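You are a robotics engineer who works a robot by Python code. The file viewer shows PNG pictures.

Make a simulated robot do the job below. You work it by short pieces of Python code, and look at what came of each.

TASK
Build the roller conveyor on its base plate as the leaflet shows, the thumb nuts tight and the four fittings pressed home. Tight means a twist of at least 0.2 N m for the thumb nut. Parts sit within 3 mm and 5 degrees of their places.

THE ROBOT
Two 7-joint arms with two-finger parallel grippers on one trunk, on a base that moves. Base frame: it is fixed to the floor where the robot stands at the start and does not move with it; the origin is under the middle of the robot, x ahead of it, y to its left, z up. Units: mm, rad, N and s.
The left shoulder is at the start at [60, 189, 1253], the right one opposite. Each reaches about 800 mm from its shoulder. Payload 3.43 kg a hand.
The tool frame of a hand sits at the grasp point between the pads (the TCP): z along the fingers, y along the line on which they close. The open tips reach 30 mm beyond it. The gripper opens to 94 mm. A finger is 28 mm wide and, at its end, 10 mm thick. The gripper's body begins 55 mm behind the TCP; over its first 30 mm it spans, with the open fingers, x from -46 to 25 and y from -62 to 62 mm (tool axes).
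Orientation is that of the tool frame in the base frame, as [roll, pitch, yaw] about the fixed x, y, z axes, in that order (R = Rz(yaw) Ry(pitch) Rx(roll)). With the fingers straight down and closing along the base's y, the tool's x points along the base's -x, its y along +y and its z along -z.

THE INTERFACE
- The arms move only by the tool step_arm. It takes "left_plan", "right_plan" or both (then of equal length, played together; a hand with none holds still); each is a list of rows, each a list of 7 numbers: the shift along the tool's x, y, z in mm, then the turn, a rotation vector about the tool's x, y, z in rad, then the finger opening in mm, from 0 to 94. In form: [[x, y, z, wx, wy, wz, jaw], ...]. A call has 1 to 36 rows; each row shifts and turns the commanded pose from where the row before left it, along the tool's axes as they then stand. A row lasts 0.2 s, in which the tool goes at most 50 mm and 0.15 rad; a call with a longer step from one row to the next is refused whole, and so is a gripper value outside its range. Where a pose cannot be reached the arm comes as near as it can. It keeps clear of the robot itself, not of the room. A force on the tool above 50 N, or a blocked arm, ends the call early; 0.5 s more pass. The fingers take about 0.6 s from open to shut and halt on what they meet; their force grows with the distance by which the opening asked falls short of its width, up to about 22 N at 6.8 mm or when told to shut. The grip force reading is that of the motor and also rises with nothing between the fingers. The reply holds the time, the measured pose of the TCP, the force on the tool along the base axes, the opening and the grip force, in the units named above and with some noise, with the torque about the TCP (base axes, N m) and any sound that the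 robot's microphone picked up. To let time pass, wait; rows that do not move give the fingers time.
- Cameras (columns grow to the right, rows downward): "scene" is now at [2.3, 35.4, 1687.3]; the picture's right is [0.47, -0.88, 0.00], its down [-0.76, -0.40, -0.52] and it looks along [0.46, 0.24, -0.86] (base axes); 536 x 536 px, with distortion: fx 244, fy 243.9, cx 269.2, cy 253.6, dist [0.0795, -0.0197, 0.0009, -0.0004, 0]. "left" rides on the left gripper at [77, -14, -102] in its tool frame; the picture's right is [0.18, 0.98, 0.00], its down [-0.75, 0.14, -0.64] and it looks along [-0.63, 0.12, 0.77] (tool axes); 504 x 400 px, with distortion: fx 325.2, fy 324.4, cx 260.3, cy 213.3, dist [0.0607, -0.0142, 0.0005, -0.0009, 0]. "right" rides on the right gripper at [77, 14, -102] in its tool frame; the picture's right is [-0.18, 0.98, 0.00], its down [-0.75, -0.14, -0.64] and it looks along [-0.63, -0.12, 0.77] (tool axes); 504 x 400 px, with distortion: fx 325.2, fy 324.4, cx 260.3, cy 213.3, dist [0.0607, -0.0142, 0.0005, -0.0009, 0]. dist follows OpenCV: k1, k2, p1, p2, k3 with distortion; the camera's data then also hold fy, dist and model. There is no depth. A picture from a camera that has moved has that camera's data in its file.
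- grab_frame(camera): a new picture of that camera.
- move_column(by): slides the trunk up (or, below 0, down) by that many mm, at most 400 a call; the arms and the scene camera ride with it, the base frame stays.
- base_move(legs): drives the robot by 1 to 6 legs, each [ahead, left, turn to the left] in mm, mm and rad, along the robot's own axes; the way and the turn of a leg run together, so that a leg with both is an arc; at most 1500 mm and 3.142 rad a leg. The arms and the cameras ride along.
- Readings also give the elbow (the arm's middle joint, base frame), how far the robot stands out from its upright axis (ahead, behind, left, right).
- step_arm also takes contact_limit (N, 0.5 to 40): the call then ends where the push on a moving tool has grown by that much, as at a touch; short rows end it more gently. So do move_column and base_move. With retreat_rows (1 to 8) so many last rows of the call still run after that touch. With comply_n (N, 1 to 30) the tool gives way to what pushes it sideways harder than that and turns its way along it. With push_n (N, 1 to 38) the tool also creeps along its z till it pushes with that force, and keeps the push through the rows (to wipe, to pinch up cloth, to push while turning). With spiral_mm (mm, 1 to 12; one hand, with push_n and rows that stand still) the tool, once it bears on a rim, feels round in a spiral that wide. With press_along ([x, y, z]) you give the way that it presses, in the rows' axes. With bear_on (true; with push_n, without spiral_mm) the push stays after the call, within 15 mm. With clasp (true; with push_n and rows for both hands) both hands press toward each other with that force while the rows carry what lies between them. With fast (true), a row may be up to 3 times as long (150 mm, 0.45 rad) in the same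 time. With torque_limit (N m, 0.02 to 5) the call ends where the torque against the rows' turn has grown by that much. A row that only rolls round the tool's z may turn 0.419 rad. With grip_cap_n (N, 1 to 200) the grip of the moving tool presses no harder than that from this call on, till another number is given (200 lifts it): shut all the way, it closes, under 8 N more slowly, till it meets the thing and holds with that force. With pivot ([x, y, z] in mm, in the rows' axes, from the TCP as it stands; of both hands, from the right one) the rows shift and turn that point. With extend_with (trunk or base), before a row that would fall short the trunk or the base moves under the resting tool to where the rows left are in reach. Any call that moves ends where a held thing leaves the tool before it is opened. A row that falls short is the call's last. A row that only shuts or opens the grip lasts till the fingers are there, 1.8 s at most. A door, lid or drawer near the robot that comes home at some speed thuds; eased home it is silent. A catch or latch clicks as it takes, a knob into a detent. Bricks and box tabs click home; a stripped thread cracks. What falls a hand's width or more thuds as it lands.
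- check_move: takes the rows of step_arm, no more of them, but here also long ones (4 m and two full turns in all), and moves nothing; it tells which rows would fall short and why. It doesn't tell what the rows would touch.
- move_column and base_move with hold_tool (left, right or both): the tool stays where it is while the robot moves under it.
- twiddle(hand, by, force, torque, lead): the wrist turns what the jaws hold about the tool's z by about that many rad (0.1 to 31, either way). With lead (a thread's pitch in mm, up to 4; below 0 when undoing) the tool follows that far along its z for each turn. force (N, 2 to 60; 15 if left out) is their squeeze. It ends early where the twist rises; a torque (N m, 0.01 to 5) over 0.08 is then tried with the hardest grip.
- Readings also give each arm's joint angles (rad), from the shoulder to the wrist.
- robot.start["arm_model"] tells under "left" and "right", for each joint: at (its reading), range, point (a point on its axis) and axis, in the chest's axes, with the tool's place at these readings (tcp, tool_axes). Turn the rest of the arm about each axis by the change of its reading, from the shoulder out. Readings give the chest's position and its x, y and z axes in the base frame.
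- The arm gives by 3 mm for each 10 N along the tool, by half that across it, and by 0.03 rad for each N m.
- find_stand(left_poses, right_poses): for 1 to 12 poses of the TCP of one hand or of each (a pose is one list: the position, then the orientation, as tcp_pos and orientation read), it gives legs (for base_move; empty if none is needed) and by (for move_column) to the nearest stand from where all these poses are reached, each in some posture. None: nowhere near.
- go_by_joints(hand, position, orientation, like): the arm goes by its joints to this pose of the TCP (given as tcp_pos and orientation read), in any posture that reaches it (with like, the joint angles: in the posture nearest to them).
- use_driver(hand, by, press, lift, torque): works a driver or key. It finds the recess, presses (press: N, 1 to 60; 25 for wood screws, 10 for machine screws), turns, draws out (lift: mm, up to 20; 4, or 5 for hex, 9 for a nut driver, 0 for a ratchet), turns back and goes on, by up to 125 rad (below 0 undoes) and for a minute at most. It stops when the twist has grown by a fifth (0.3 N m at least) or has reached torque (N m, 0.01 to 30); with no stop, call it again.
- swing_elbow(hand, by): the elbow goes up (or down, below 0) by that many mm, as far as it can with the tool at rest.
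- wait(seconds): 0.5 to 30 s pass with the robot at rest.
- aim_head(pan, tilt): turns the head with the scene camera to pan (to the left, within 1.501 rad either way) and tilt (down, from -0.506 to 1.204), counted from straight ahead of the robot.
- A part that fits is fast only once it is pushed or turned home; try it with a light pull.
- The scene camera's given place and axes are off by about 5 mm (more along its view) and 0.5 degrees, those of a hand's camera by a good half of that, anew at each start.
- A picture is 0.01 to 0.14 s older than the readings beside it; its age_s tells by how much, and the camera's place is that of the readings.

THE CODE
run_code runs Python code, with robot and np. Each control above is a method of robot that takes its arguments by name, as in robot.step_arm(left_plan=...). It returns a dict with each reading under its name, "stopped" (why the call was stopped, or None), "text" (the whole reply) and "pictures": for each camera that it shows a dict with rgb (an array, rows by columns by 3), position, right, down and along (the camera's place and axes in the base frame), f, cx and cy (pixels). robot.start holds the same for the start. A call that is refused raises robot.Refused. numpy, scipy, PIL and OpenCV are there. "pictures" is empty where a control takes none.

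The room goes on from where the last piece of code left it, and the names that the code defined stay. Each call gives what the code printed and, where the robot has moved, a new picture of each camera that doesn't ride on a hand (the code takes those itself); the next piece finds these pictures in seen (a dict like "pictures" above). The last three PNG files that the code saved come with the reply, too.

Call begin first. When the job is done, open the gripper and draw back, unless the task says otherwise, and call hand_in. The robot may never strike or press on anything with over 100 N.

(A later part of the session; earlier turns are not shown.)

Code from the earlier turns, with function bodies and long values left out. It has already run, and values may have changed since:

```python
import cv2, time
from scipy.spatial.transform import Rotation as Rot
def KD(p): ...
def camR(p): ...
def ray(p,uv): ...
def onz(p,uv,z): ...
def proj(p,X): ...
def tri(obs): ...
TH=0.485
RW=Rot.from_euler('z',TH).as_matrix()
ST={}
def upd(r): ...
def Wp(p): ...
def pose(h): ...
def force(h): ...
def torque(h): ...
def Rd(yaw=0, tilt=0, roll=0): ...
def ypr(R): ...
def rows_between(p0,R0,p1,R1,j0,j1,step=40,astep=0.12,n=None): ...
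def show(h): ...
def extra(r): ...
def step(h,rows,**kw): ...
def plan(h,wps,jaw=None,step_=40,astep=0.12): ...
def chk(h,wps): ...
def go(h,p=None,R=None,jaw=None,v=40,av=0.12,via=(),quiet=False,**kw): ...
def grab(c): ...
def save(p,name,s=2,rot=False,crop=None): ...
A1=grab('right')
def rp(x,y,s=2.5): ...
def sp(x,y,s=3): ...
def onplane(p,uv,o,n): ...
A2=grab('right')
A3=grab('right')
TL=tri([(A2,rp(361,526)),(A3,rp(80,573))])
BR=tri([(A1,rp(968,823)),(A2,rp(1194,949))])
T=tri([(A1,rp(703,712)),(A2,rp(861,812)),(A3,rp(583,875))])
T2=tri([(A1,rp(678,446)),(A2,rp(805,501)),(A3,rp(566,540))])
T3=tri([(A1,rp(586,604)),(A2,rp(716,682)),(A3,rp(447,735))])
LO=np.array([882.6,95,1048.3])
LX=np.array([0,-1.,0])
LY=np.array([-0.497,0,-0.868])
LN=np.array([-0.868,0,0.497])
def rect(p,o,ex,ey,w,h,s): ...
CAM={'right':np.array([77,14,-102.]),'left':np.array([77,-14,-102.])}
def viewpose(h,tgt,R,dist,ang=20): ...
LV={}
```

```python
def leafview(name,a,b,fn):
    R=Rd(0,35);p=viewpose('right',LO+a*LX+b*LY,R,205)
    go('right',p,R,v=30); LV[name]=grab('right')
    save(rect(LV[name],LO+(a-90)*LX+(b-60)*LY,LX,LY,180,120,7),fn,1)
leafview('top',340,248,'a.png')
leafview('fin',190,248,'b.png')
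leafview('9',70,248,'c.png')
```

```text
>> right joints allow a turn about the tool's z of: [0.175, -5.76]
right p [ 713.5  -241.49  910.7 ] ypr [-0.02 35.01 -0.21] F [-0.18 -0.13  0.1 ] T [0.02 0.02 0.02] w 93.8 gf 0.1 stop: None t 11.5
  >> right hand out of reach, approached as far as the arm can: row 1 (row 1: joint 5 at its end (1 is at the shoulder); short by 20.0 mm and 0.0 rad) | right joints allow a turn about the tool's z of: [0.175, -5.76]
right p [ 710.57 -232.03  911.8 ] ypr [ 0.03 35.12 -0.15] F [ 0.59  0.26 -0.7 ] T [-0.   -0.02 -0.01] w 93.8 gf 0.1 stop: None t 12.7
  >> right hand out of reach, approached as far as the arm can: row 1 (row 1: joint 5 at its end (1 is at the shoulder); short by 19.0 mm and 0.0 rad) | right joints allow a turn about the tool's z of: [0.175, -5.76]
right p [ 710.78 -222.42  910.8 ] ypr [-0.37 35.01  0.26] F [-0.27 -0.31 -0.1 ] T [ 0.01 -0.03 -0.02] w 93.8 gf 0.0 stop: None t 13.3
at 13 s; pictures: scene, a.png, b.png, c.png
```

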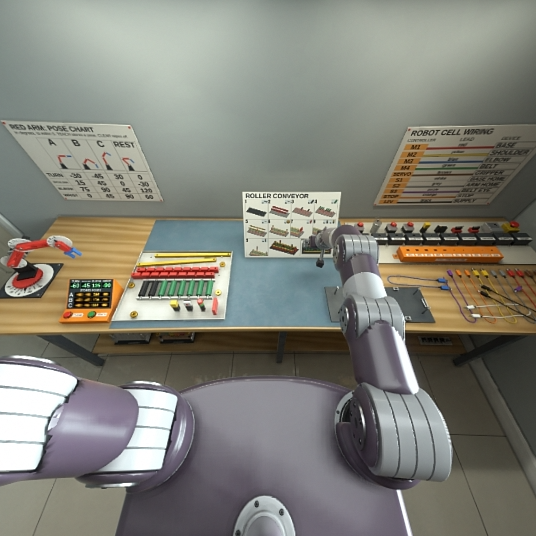

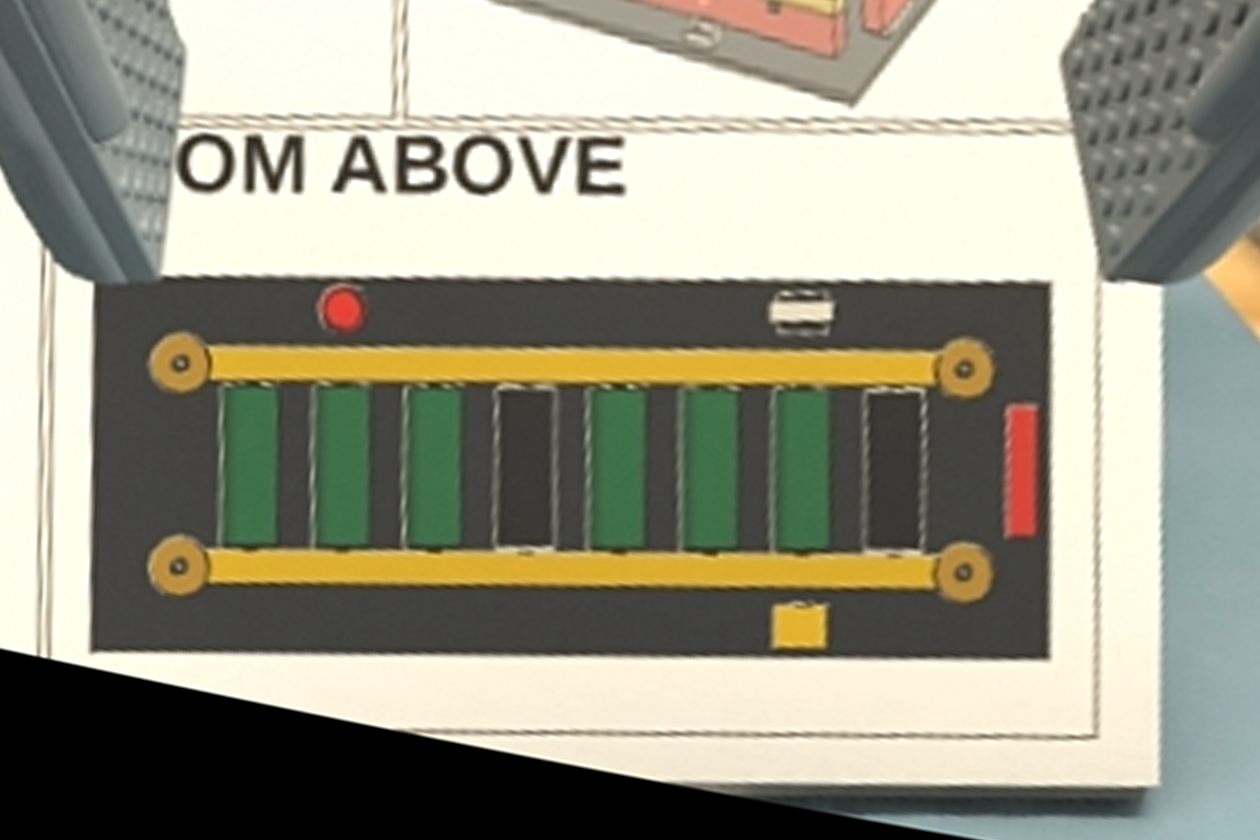

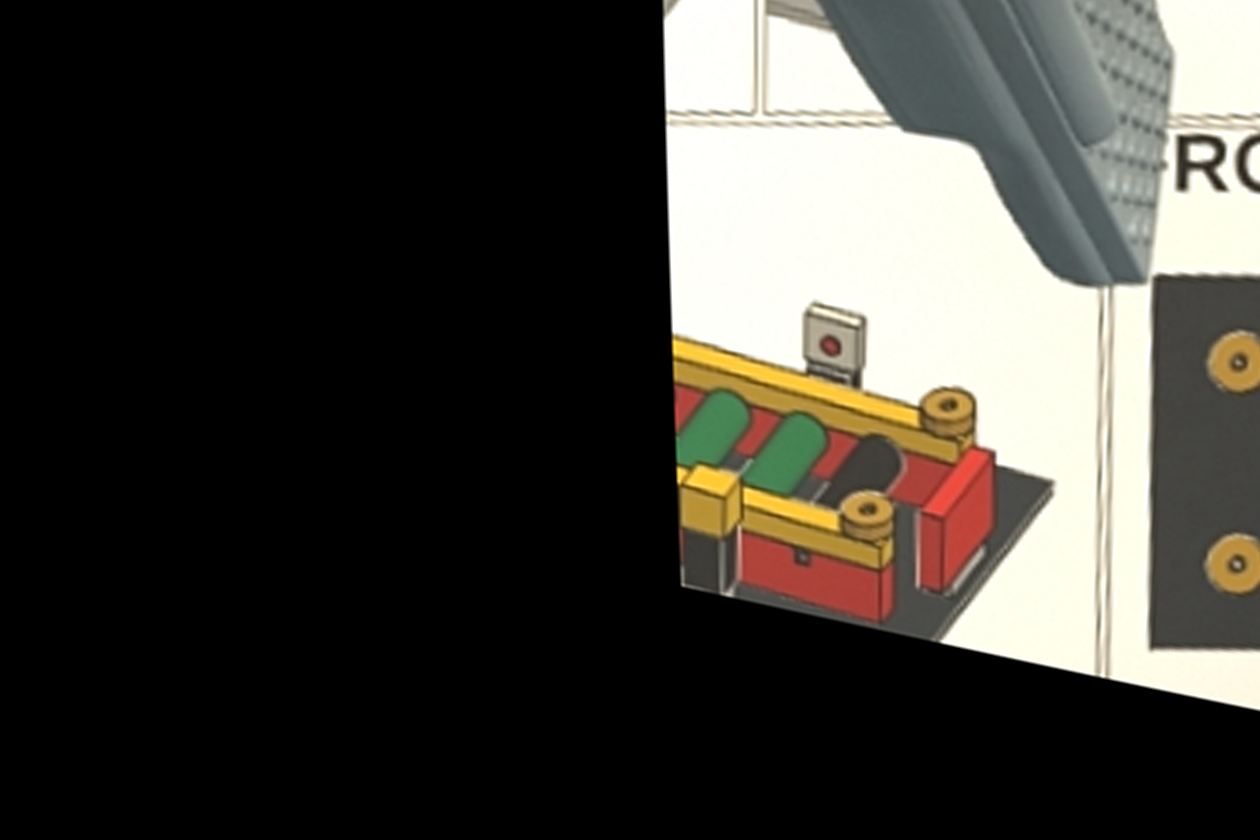

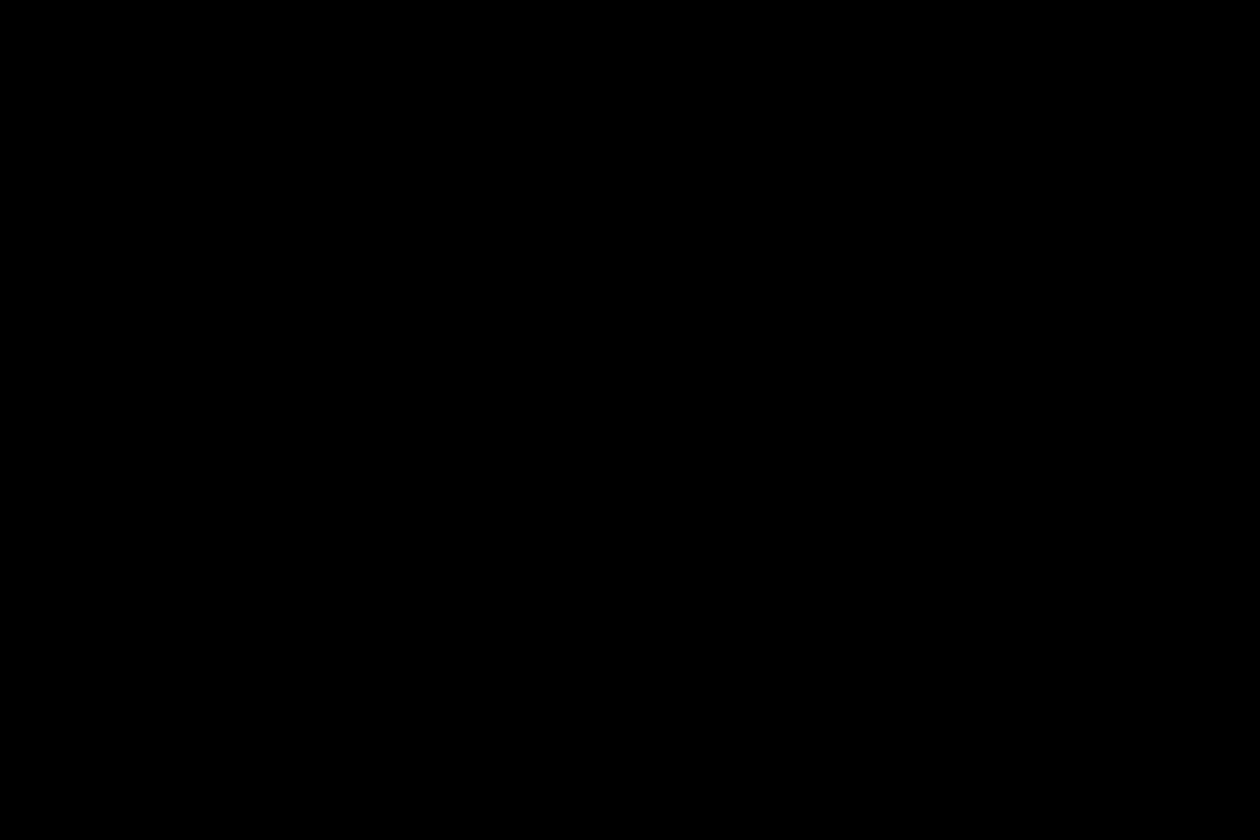

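```python
print(ST['right_joint angles'])
go('right',(600,-230,1000),Rd(0,35),v=30);print(ST['right_joint angles'])
```

```text
[0.065, 1.578, -0.204, 1.005, -2.876, -0.159, 2.831]
  >> right joints allow a turn about the tool's z of: [2.618, -5.76]
right p [ 600.25 -230.3  1000.1 ] ypr [ 0.15 35.12  0.09] F [-0.49  0.14  0.1 ] T [-0.   -0.02 -0.03] w 93.8 gf 0.1 stop: None t 14.9
[0.098, 0.456, 1.037, 0.997, -2.131, -0.073, 2.047]
at 15 s; pictures: scene
```

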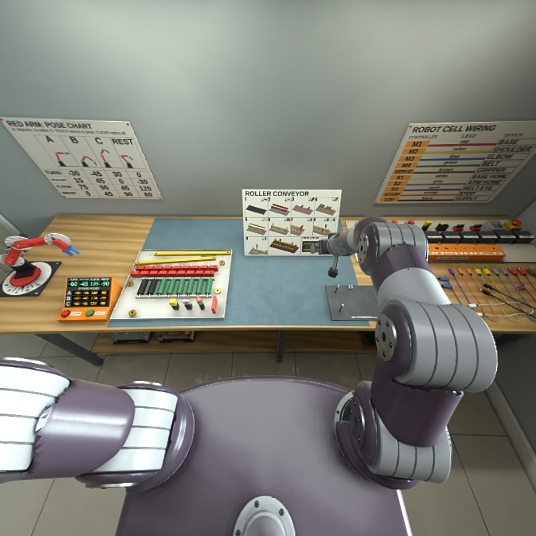

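```python
def base_pose(p,R): return [float(x) for x in RW@np.array(p,float)],[float(x) for x in Rot.from_matrix(RW@R).as_euler('xyz')]
def goj(h,p,R,like=None):
    a,b=base_pose(p,R);kw={} if like is None else dict(like=like)
    r=upd(robot.go_by_joints(hand=h,position=a,orientation=b,**kw));extra(r);show(h);print(ST[h+'_joint angles']);return r
go('right',(520,-200,1050),Rd(0,30),v=30)
goj('right',(520,-120,1050),Rd(0,12),like=[-0.1,0.5,0.8,1.2,0,0.4,0.1])
for (a,b) in [(190,248),(70,248),(320,160),(160,70)]:
    R=Rd(0,20);p=viewpose('right',LO+a*LX+b*LY,R,205,24)
    print(p,(p+R[:,2]*30-R[:,0]*14-LO)@LN,chk('right',[(p,R)]))
```

```text
>> right joints allow a turn about the tool's z of: [2.793, -5.76]
right p [ 518.19 -200.28 1049.5 ] ypr [ 0.09 30.31  0.15] F [-0.97  0.74  0.8 ] T [-0.01  0.03  0.01] w 93.8 gf 0.0 stop: None t 16.3
right p [ 520.56 -120.49 1050.1 ] ypr [ 0.15 11.92 -0.09] F [ 0.54 -0.06 -1.  ] T [-0.04 -0.01 -0.03] w 93.8 gf 0.1 stop: None t 18.9
[-0.166, 0.415, 0.665, 1.353, -0.072, 0.504, 0.22]
[724.63 -92.65 910.52] 36.679592130360696 right hand would fall short: row 1 (row 1: the arm is stretched; short by 28.0 mm and 0.017 rad; no clear posture reaches the last pose from here; it does with the base 100.0 mm ahead and 0.0 to the left; with extend_with the robot looks for a place from which the rows are in reach)
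[724.63  27.35 910.52] 36.679592130360696 right hand would fall short: row 1 (row 1: joint 6 at its end (1 is at the shoulder); short by 62.0 mm and 0.017 rad; no clear posture reaches the last pose from here; it does with the base 100.0 mm ahead and 0.0 to the left and the trunk moved by -150.0; with extend_with the robot looks for a place from which the rows are in reach)
[ 768.37 -222.65  986.9 ] 36.67959213036071 right hand would fall short: row 1 (row 1: joint 6 at its end (1 is at the shoulder); short by 58.0 mm and 0.017 rad; no clear posture reaches the last pose from here; it does with the base 100.0 mm ahead and 0.0 to the left; with extend_with the robot looks for a place from which the rows are in reach)
[ 813.1   -62.65 1065.02] 36.67959213036064 right hand would fall short: row 1 (row 1: joint 6 at its end (1 is at the shoulder); short by 122.0 mm and 0.07 rad; no clear posture reaches the last pose from here; it does with the base 200.0 mm ahead and 0.0 to the left; with extend_with the robot looks for a place from which the rows are in reach)
at 19 s; pictures: scene
```

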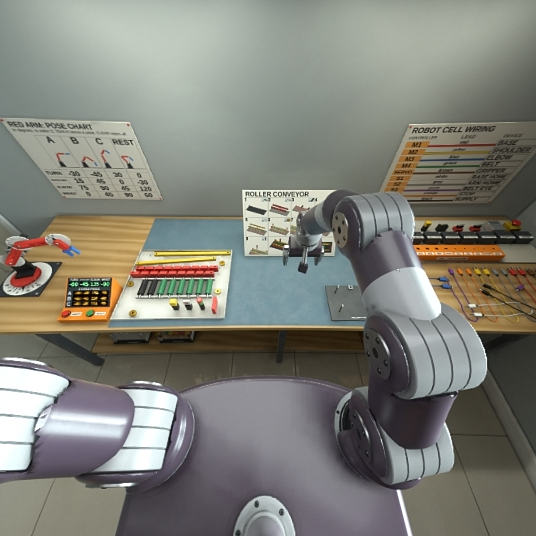

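```python
print(ST['stands out'],ST['chest position'])
for (a,b) in [(190,248),(70,248),(320,160),(160,70)]:
  for tilt in (25,55):
    R=Rd(0,tilt);p=viewpose('right',LO+a*LX+b*LY,R,235,22)
    print(a,b,tilt,p,(p+R[:,2]*30-R[:,0]*14-LO)@LN,chk('right',[(p,R)])[:150])
```

```text
[553.0, 254.0, 609.0, 263.0] [0.9, 1.8, 1243.5]
190 248 25 [700.92 -90.26 932.89] 67.7537397301141 every row is in reach
190 248 55 [658.82 -90.26 890.3 ] 84.56658253235416 every row is in reach
70 248 25 [700.92  29.74 932.89] 67.7537397301141 right hand would fall short: row 1 (row 1: the arm is stretched; short by 17.0 mm and 0.017 rad; no clear posture reaches the last pose from here; it 
70 248 55 [658.82  29.74 890.3 ] 84.56658253235416 every row is in reach
320 160 25 [ 744.65 -220.26 1009.28] 67.75373973011406 right hand would fall short: row 1 (row 1: joint 6 at its end (1 is at the shoulder); short by 7.0 mm and 0.0 rad; no clear posture reaches the last p
320 160 55 [ 702.55 -220.26  966.69] 84.56658253235409 every row is in reach
160 70 25 [ 789.38  -60.26 1087.4 ] 67.7537397301141 right hand would fall short: row 1 (row 1: joint 6 at its end (1 is at the shoulder); short by 79.0 mm and 0.052 rad; no clear posture reaches the las
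160 70 55 [ 747.28  -60.26 1044.81] 84.56658253235403 every row is in reach
at 19 s; pictures: scene
```

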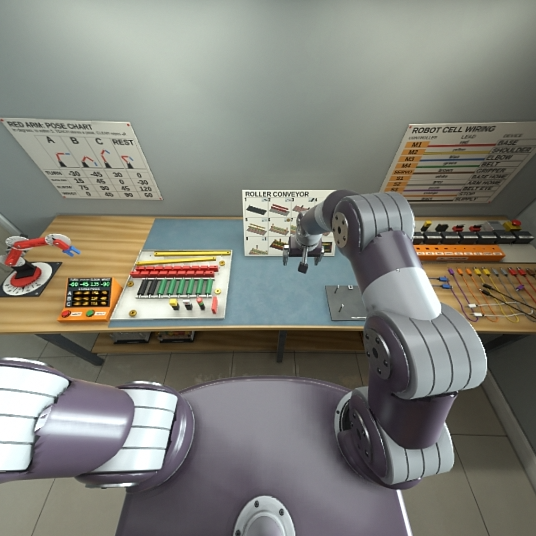

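```python
goj('right',(560,-170,1010),Rd(0,55),like=[-0.05,0.5,0.8,1.2,0,-0.4,0.0])
def leafview(name,a,b,fn,dist=215):
    R=Rd(0,55);p=viewpose('right',LO+a*LX+b*LY,R,dist,20)
    print(chk('right',[(p,R)]))
    go('right',p,R,v=30); LV[name]=grab('right');print(ST['right_joint angles'])
    save(rect(LV[name],LO+(a-105)*LX+(b-60)*LY,LX,LY,210,120,6),fn,1)
leafview('78',315,165,'a.png')
leafview('fin',190,245,'b.png')
leafview('9',80,245,'c.png')
```

```text
right p [ 559.66 -168.78 1010.9 ] ypr [-0.14 54.95  0.44] F [-0.38  0.99 -0.2 ] T [-0.    0.01 -0.02] w 93.8 gf 0.0 stop: None t 20.6
[-0.054, 0.38, 1.065, 1.405, 0.059, -0.67, -0.016]
every row is in reach
  >> right joints allow a turn about the tool's z of: [2.793, -4.538]
right p [ 720.91 -219.06  964.3 ] ypr [ 0.09 54.77 -0.26] F [ 0.9  0.2 -0.4] T [ 0.03 -0.01  0.02] w 93.8 gf 0.1 stop: None t 22.3
[0.059, 1.091, 0.611, 0.749, -0.178, -0.271, 0.136]
every row is in reach
  >> right joints allow a turn about the tool's z of: [3.665, -2.793]
right p [681.83 -92.89 895.1 ] ypr [ 0.15 55.35 -0.66] F [ 0.66 -0.68  0.3 ] T [-0.01 -0.04  0.02] w 93.8 gf 0.1 stop: None t 23.7
[-0.213, 1.234, 0.621, 0.737, 0.431, -0.442, -0.272]
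every row is in reach
  >> right joints allow a turn about the tool's z of: [4.189, -2.443]
right p [681.95  19.52 896.7 ] ypr [-0.08 55.18  0.26] F [-0.71  0.15  0.3 ] T [ 0.   -0.01  0.01] w 93.8 gf 0.0 stop: None t 25.0
[-0.429, 1.436, 0.323, 0.731, 0.925, -0.433, -0.621]
at 25 s; pictures: scene, a.png, b.png, c.png
```

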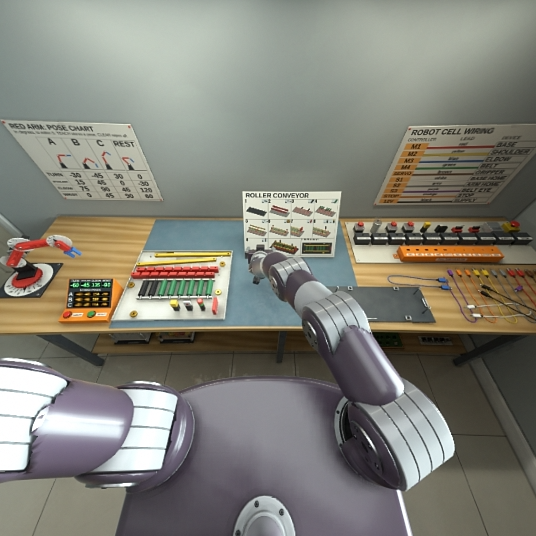

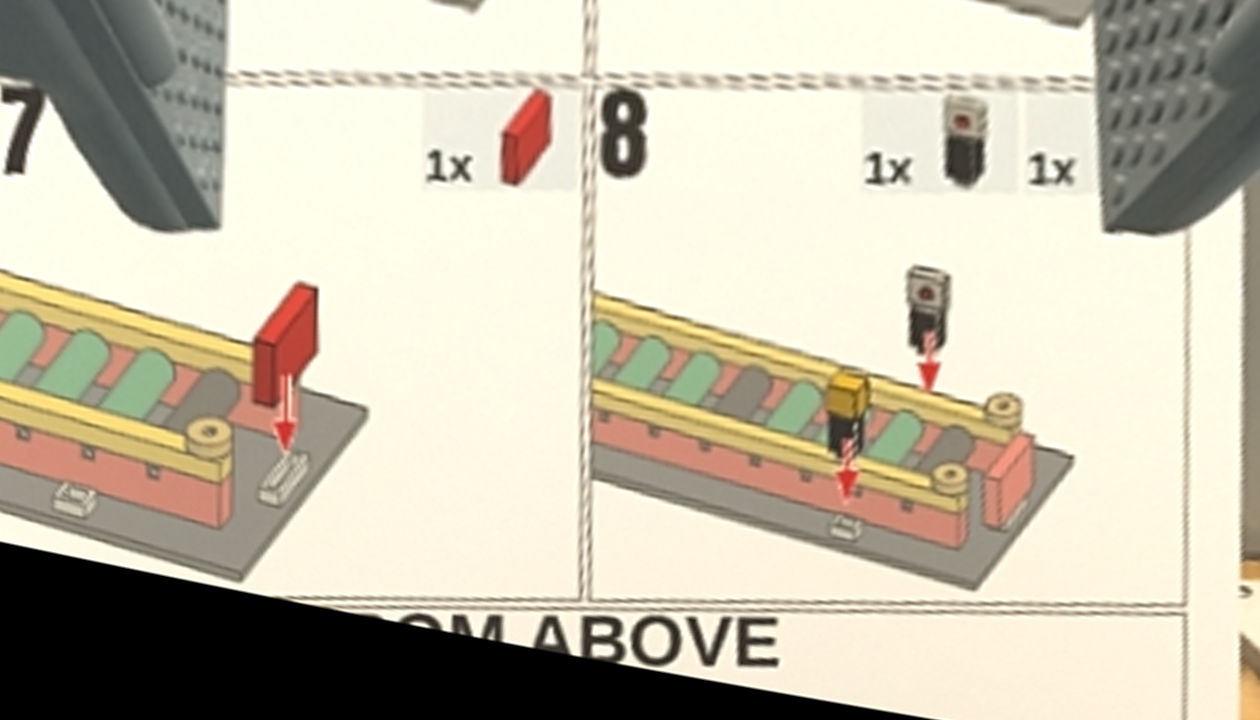

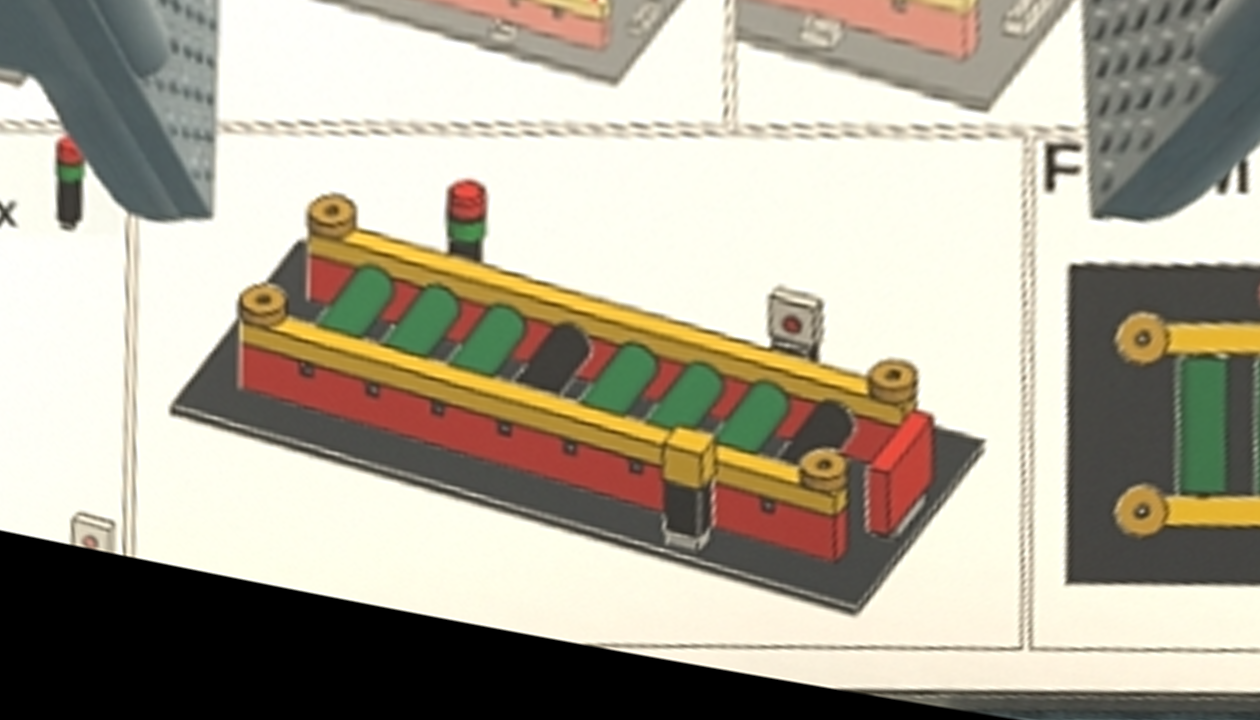

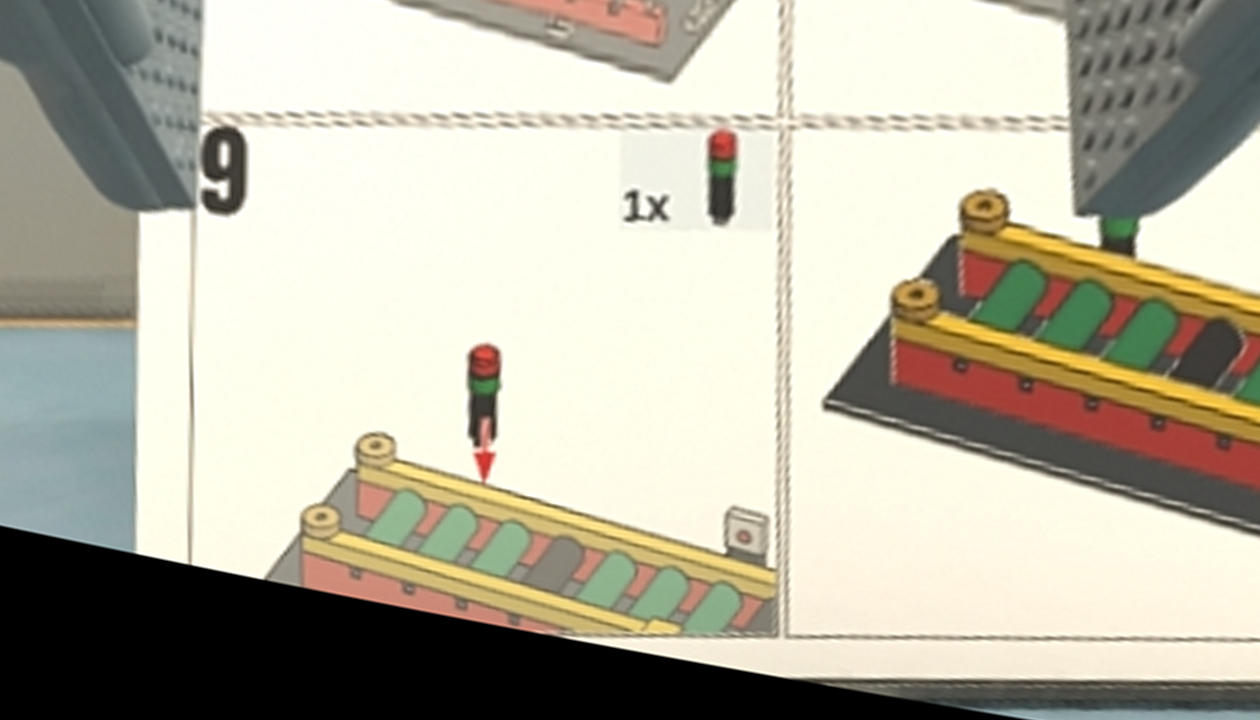

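```python
leafview('56',120,155,'a.png',230)
leafview('12',120,72,'b.png',230)
leafview('34',315,72,'c.png',230)
```

```text
every row is in reach
  >> right joints allow a turn about the tool's z of: [4.712, -2.443]
right p [712.63 -20.27 978.2 ] ypr [ 0.15 54.72  0.21] F [-0.65 -1.01  0.4 ] T [-0.   -0.01  0.02] w 93.8 gf 0.1 stop: None t 26.3
[-0.332, 1.21, 0.332, 0.881, 0.902, -0.333, -0.681]
every row is in reach
  >> right joints allow a turn about the tool's z of: [5.236, -1.745]
right p [ 751.76  -20.66 1049.5 ] ypr [-0.2  54.89 -0.09] F [-0.03  0.81 -0.1 ] T [-0.01  0.05  0.01] w 93.8 gf 0.0 stop: None t 27.2
[-0.312, 1.319, -0.066, 0.981, 1.449, -0.257, -1.262]
every row is in reach
  >> right joints allow a turn about the tool's z of: [5.76, -2.793]
right p [ 754.62 -215.8  1049.  ] ypr [ 0.44 55.   -0.03] F [0.1 0.4 0.3] T [ 0.02 -0.    0.01] w 93.8 gf 0.0 stop: None t 29.2
[0.054, 0.946, 0.869, 0.279, 0.541, 0.101, -0.576]
at 29 s; pictures: scene, a.png, b.png, c.png
```

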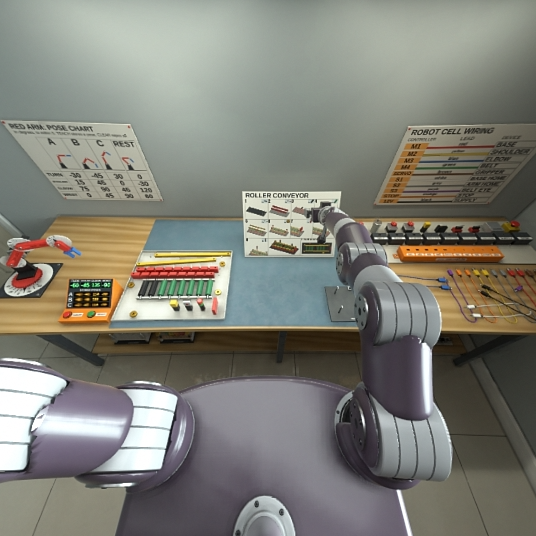

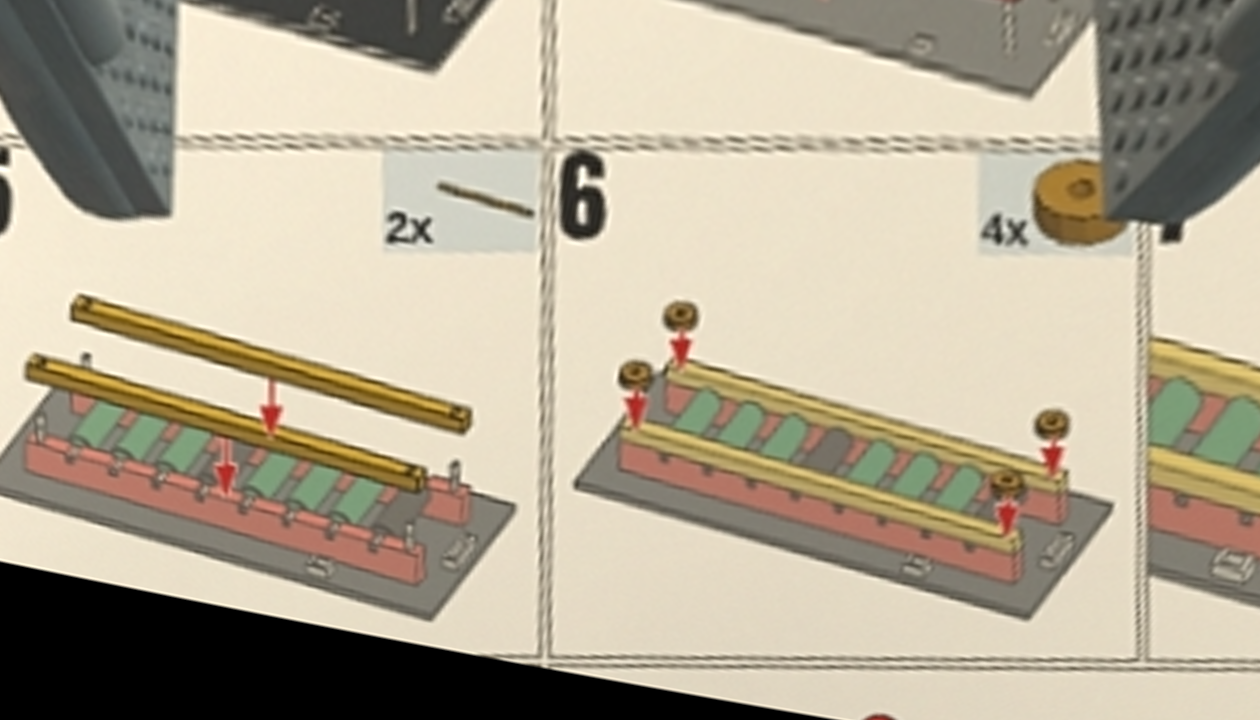

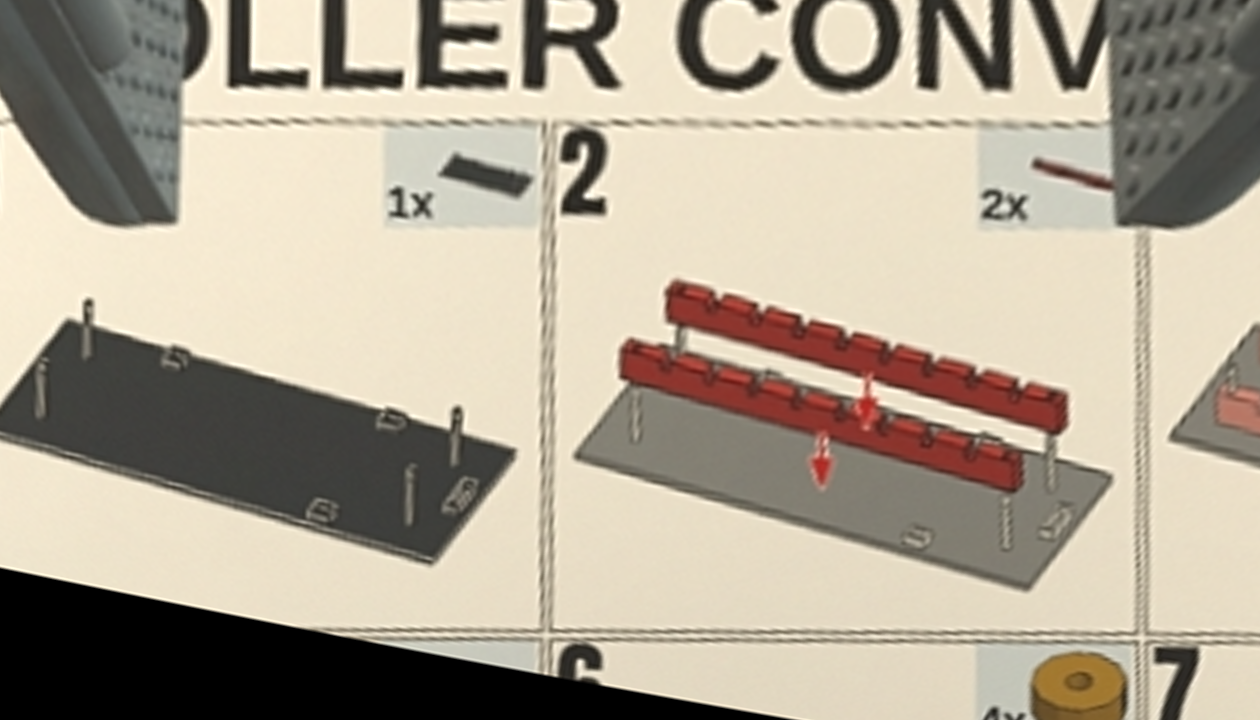

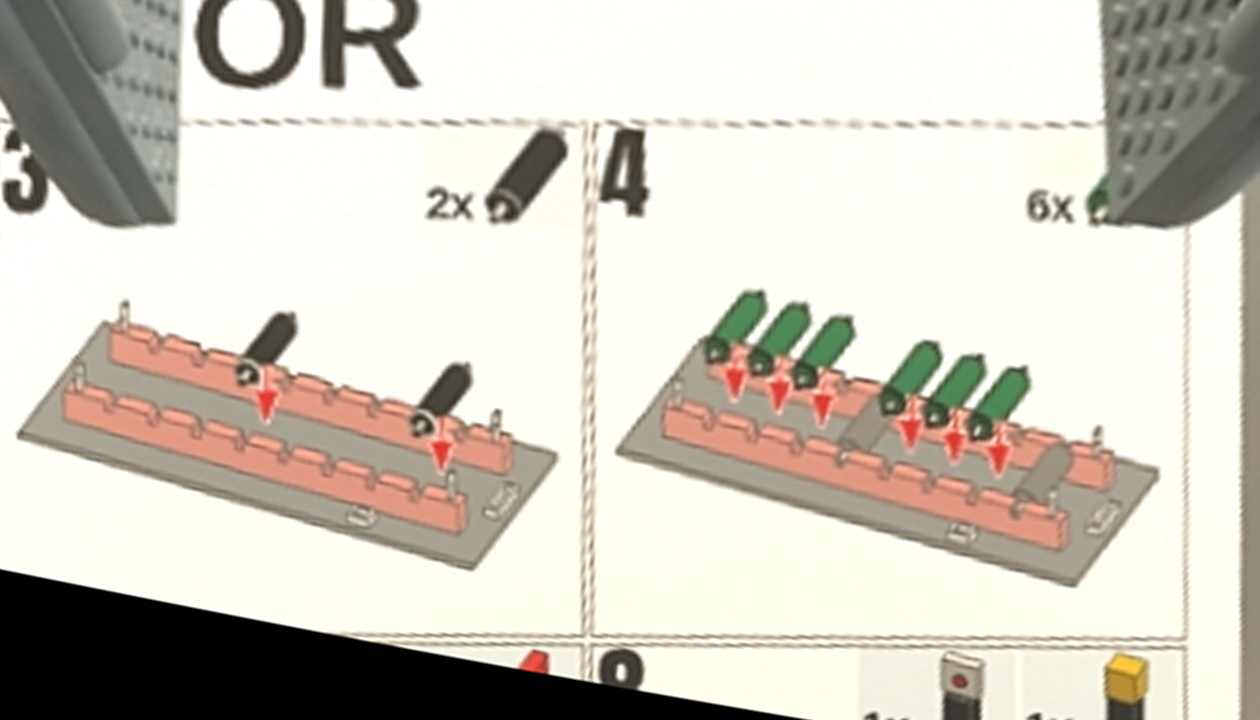

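```python
go('right',(600,-200,1050),Rd(0,55),v=30)
goj('right',(420,-330,1050),Rd(0,0),like=[0.3,0.3,0.6,1.6,0,0.6,-0.3])
go('right',(120,-520,1050),Rd(0,0),via=[((300,-480,1050),Rd(0,0))])
print(ST['stands out'])
S2=grab('scene');save(S2,'s.png',3)
def topview(p,x0,x1,y0,y1,z,s,grid=None):
    # picture: up=+x, left=+y
    im=rect(p,np.array([x1,y1,z],float),np.array([0,-1.,0]),np.array([-1.,0,0]),y1-y0,x1-x0,s).copy()
    if grid:
        for x in np.arange(np.ceil(x0/grid)*grid,x1,grid):
            v=int(round((x1-x)*s));cv2.line(im,(0,v),(12,v),(255,0,255),1);cv2.putText(im,'%g'%x,(14,v+4),0,0.4,(255,0,255),1)
            for y in np.arange(np.ceil(y0/grid)*grid,y1,grid):
                u=int(round((y1-y)*s));cv2.drawMarker(im,(u,v),(255,0,255),cv2.MARKER_CROSS,5,1)
        for y in np.arange(np.ceil(y0/grid)*grid,y1,grid):
            u=int(round((y1-y)*s));cv2.putText(im,'%g'%y,(u-12,12),0,0.4,(255,0,255),1)
    return im
save(topview(S2,300,1000,-900,900,790,0.85,100),'a.png',1)
```

```text
>> right hand out of reach, approached as far as the arm can: row 6 (row 6: joint 3, 5 at its end (1 is at the shoulder); short by 18.0 mm and 0.017 rad) | right joints allow a turn about the tool's z of: [5.76, -0.175]
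right p [ 617.25 -202.98 1051.  ] ypr [-0.31 55.18  0.78] F [0.32 0.4  0.6 ] T [-0.02  0.    0.01] w 93.8 gf 0.1 stop: None t 32.3
right p [ 419.57 -329.51 1050.8 ] ypr [ 0.09 -0.    0.03] F [ 0.76  0.16 -0.2 ] T [ 0.02 -0.    0.02] w 93.8 gf 0.2 stop: None t 36.3
[0.372, 0.316, 0.78, 1.45, 0.0, 0.597, -0.377]
  >> right joints allow a turn about the tool's z of: [4.363, -1.571]
right p [ 121.72 -521.26 1048.3 ] ypr [0.09 0.11 0.03] F [-0.72 -0.3   1.  ] T [-0.02  0.02 -0.02] w 93.8 gf 0.1 stop: None t 39.2
[254.0, 254.0, 608.0, 583.0]
at 39 s; pictures: scene, s.png, a.png
```

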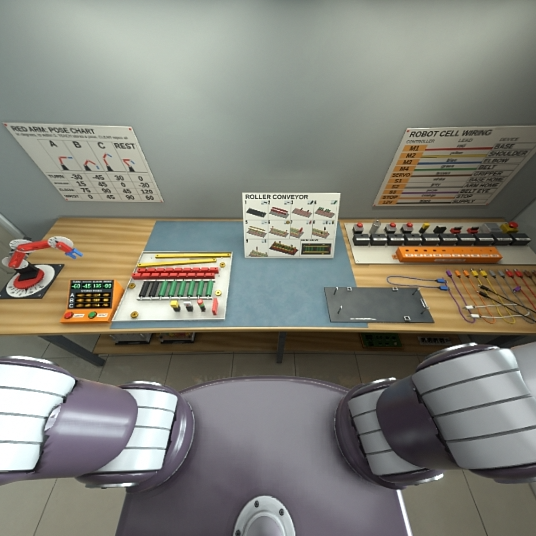

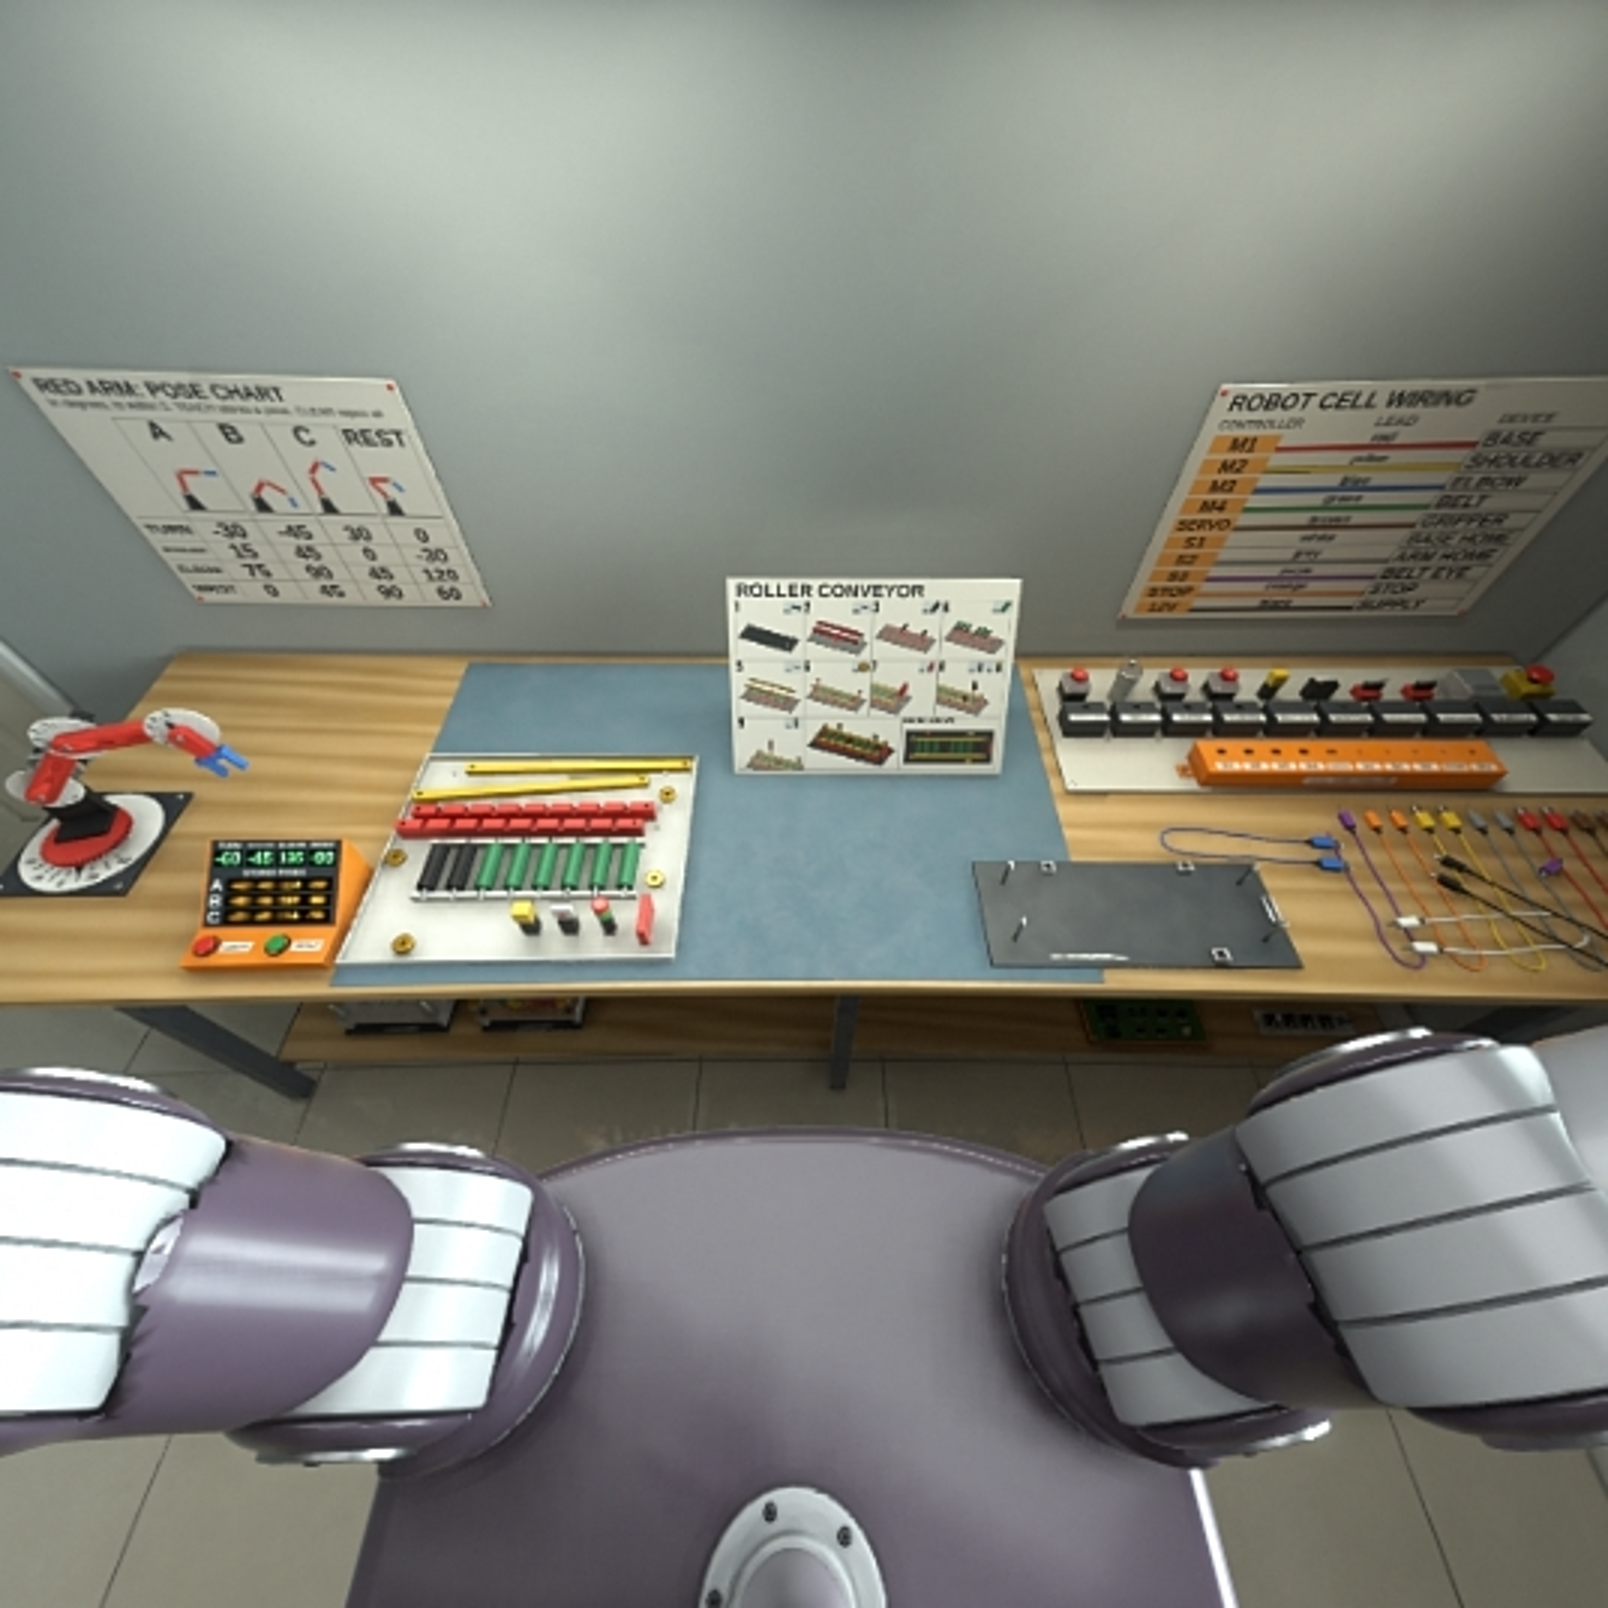

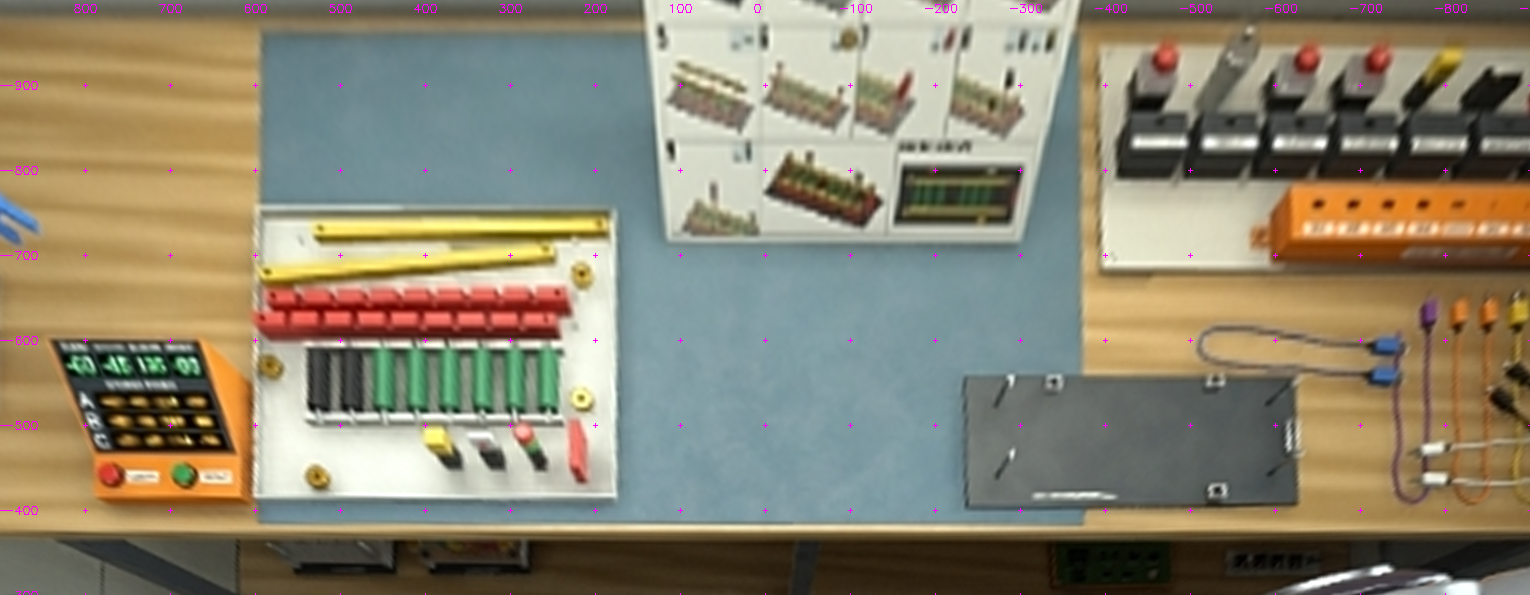

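```python
for n,uv in dict(midleg=(838,1089),leftleg=(305,1098),wallR1=(1410,1060),wallR2=(1600,1340)).items(): print(n,onz(S2,sp(*uv),0))
for z in (0,100,200,300): print('shelf',z,onz(S2,sp(700,1055),z),onz(S2,sp(280,1060),z))
print('leg top',onz(S2,sp(848,997),750))
print('chest front',onz(S2,sp(800,1127),1180))
save(S2,'a.png',5,crop=(60,300,330,390))
```

```text
midleg [461.66 -63.43   0.  ]
leftleg [ 464.19 1062.3     0.  ]
wallR1 [  541.91 -1301.89     0.  ]
wallR2 [   78.54 -1380.89     0.  ]
shelf 0 [533.09 242.28   0.  ] [ 542.58 1148.42    0.  ]
shelf 100 [502.77 228.07 100.  ] [ 511.71 1080.99  100.  ]
shelf 200 [472.45 213.86 200.  ] [ 480.84 1013.56  200.  ]
shelf 300 [442.14 199.65 300.  ] [449.96 946.13 300.  ]
leg top [377.38 -51.6  750.  ]
chest front [ 130.96    5.9  1180.  ]
at 39 s; pictures: a.png
```

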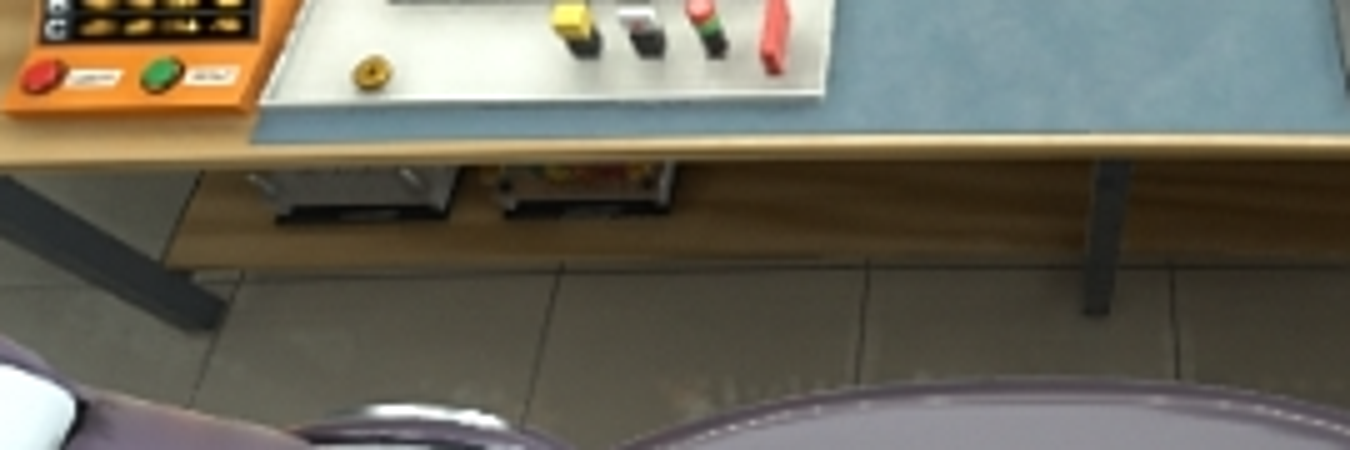

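```python
def basepos():
    b=ST['robot x, y, heading'];return np.r_[(RW.T@np.array([b[0],b[1],0]))[:2],b[2]-TH]
def drive(x,y,hd=0.,**kw):
    b=basepos();d=Rot.from_euler('z',-b[2]).as_matrix()[:2,:2]@(np.array([x,y])-b[:2])
    r=upd(robot.base_move(legs=[[float(d[0]),float(d[1]),float(hd-b[2])]],**kw));extra(r);print('base',basepos(),np.degrees(basepos()[2]),r['stopped'],ST['t']);return r
go('left',(340,260,1020),Rd(0),via=[((260,480,1040),Rd(0))])
drive(60,200)
drive(140,200)
show('left');print(ST['left_joint angles'],ST['chest position'],ST['stands out'])
p=grab('left');save(p,'a.png',2.5,rot=True)
```

```text
>> left joints allow a turn about the tool's z of: [2.793, -3.142]
left p [ 340.23  259.74 1018.7 ] ypr [-0.08 -0.11  0.03] F [ 0.66 -0.68 -0.2 ] T [-0.   -0.01 -0.02] w 93.9 gf 0.0 stop: None t 42.6
base [ 58.23 200.36   0.  ] 0.17188733853924712 None 44.4
base [137.76 200.5    0.  ] 0.2291831180523295 None 46.1
left p [ 479.46  459.8  1019.3 ] ypr [-0.14 -0.06  0.03] F [ 0.04 -0.36  0.1 ] T [0.   0.   0.01] w 93.9 gf 0.0 stop: None t 46.1
[0.257, 0.328, 0.569, 2.028, 0.003, 0.218, -0.26] [33.4, 241.6, 1257.6] [387.0, 261.0, 323.0, 583.0]
at 46 s; pictures: scene, a.png
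```

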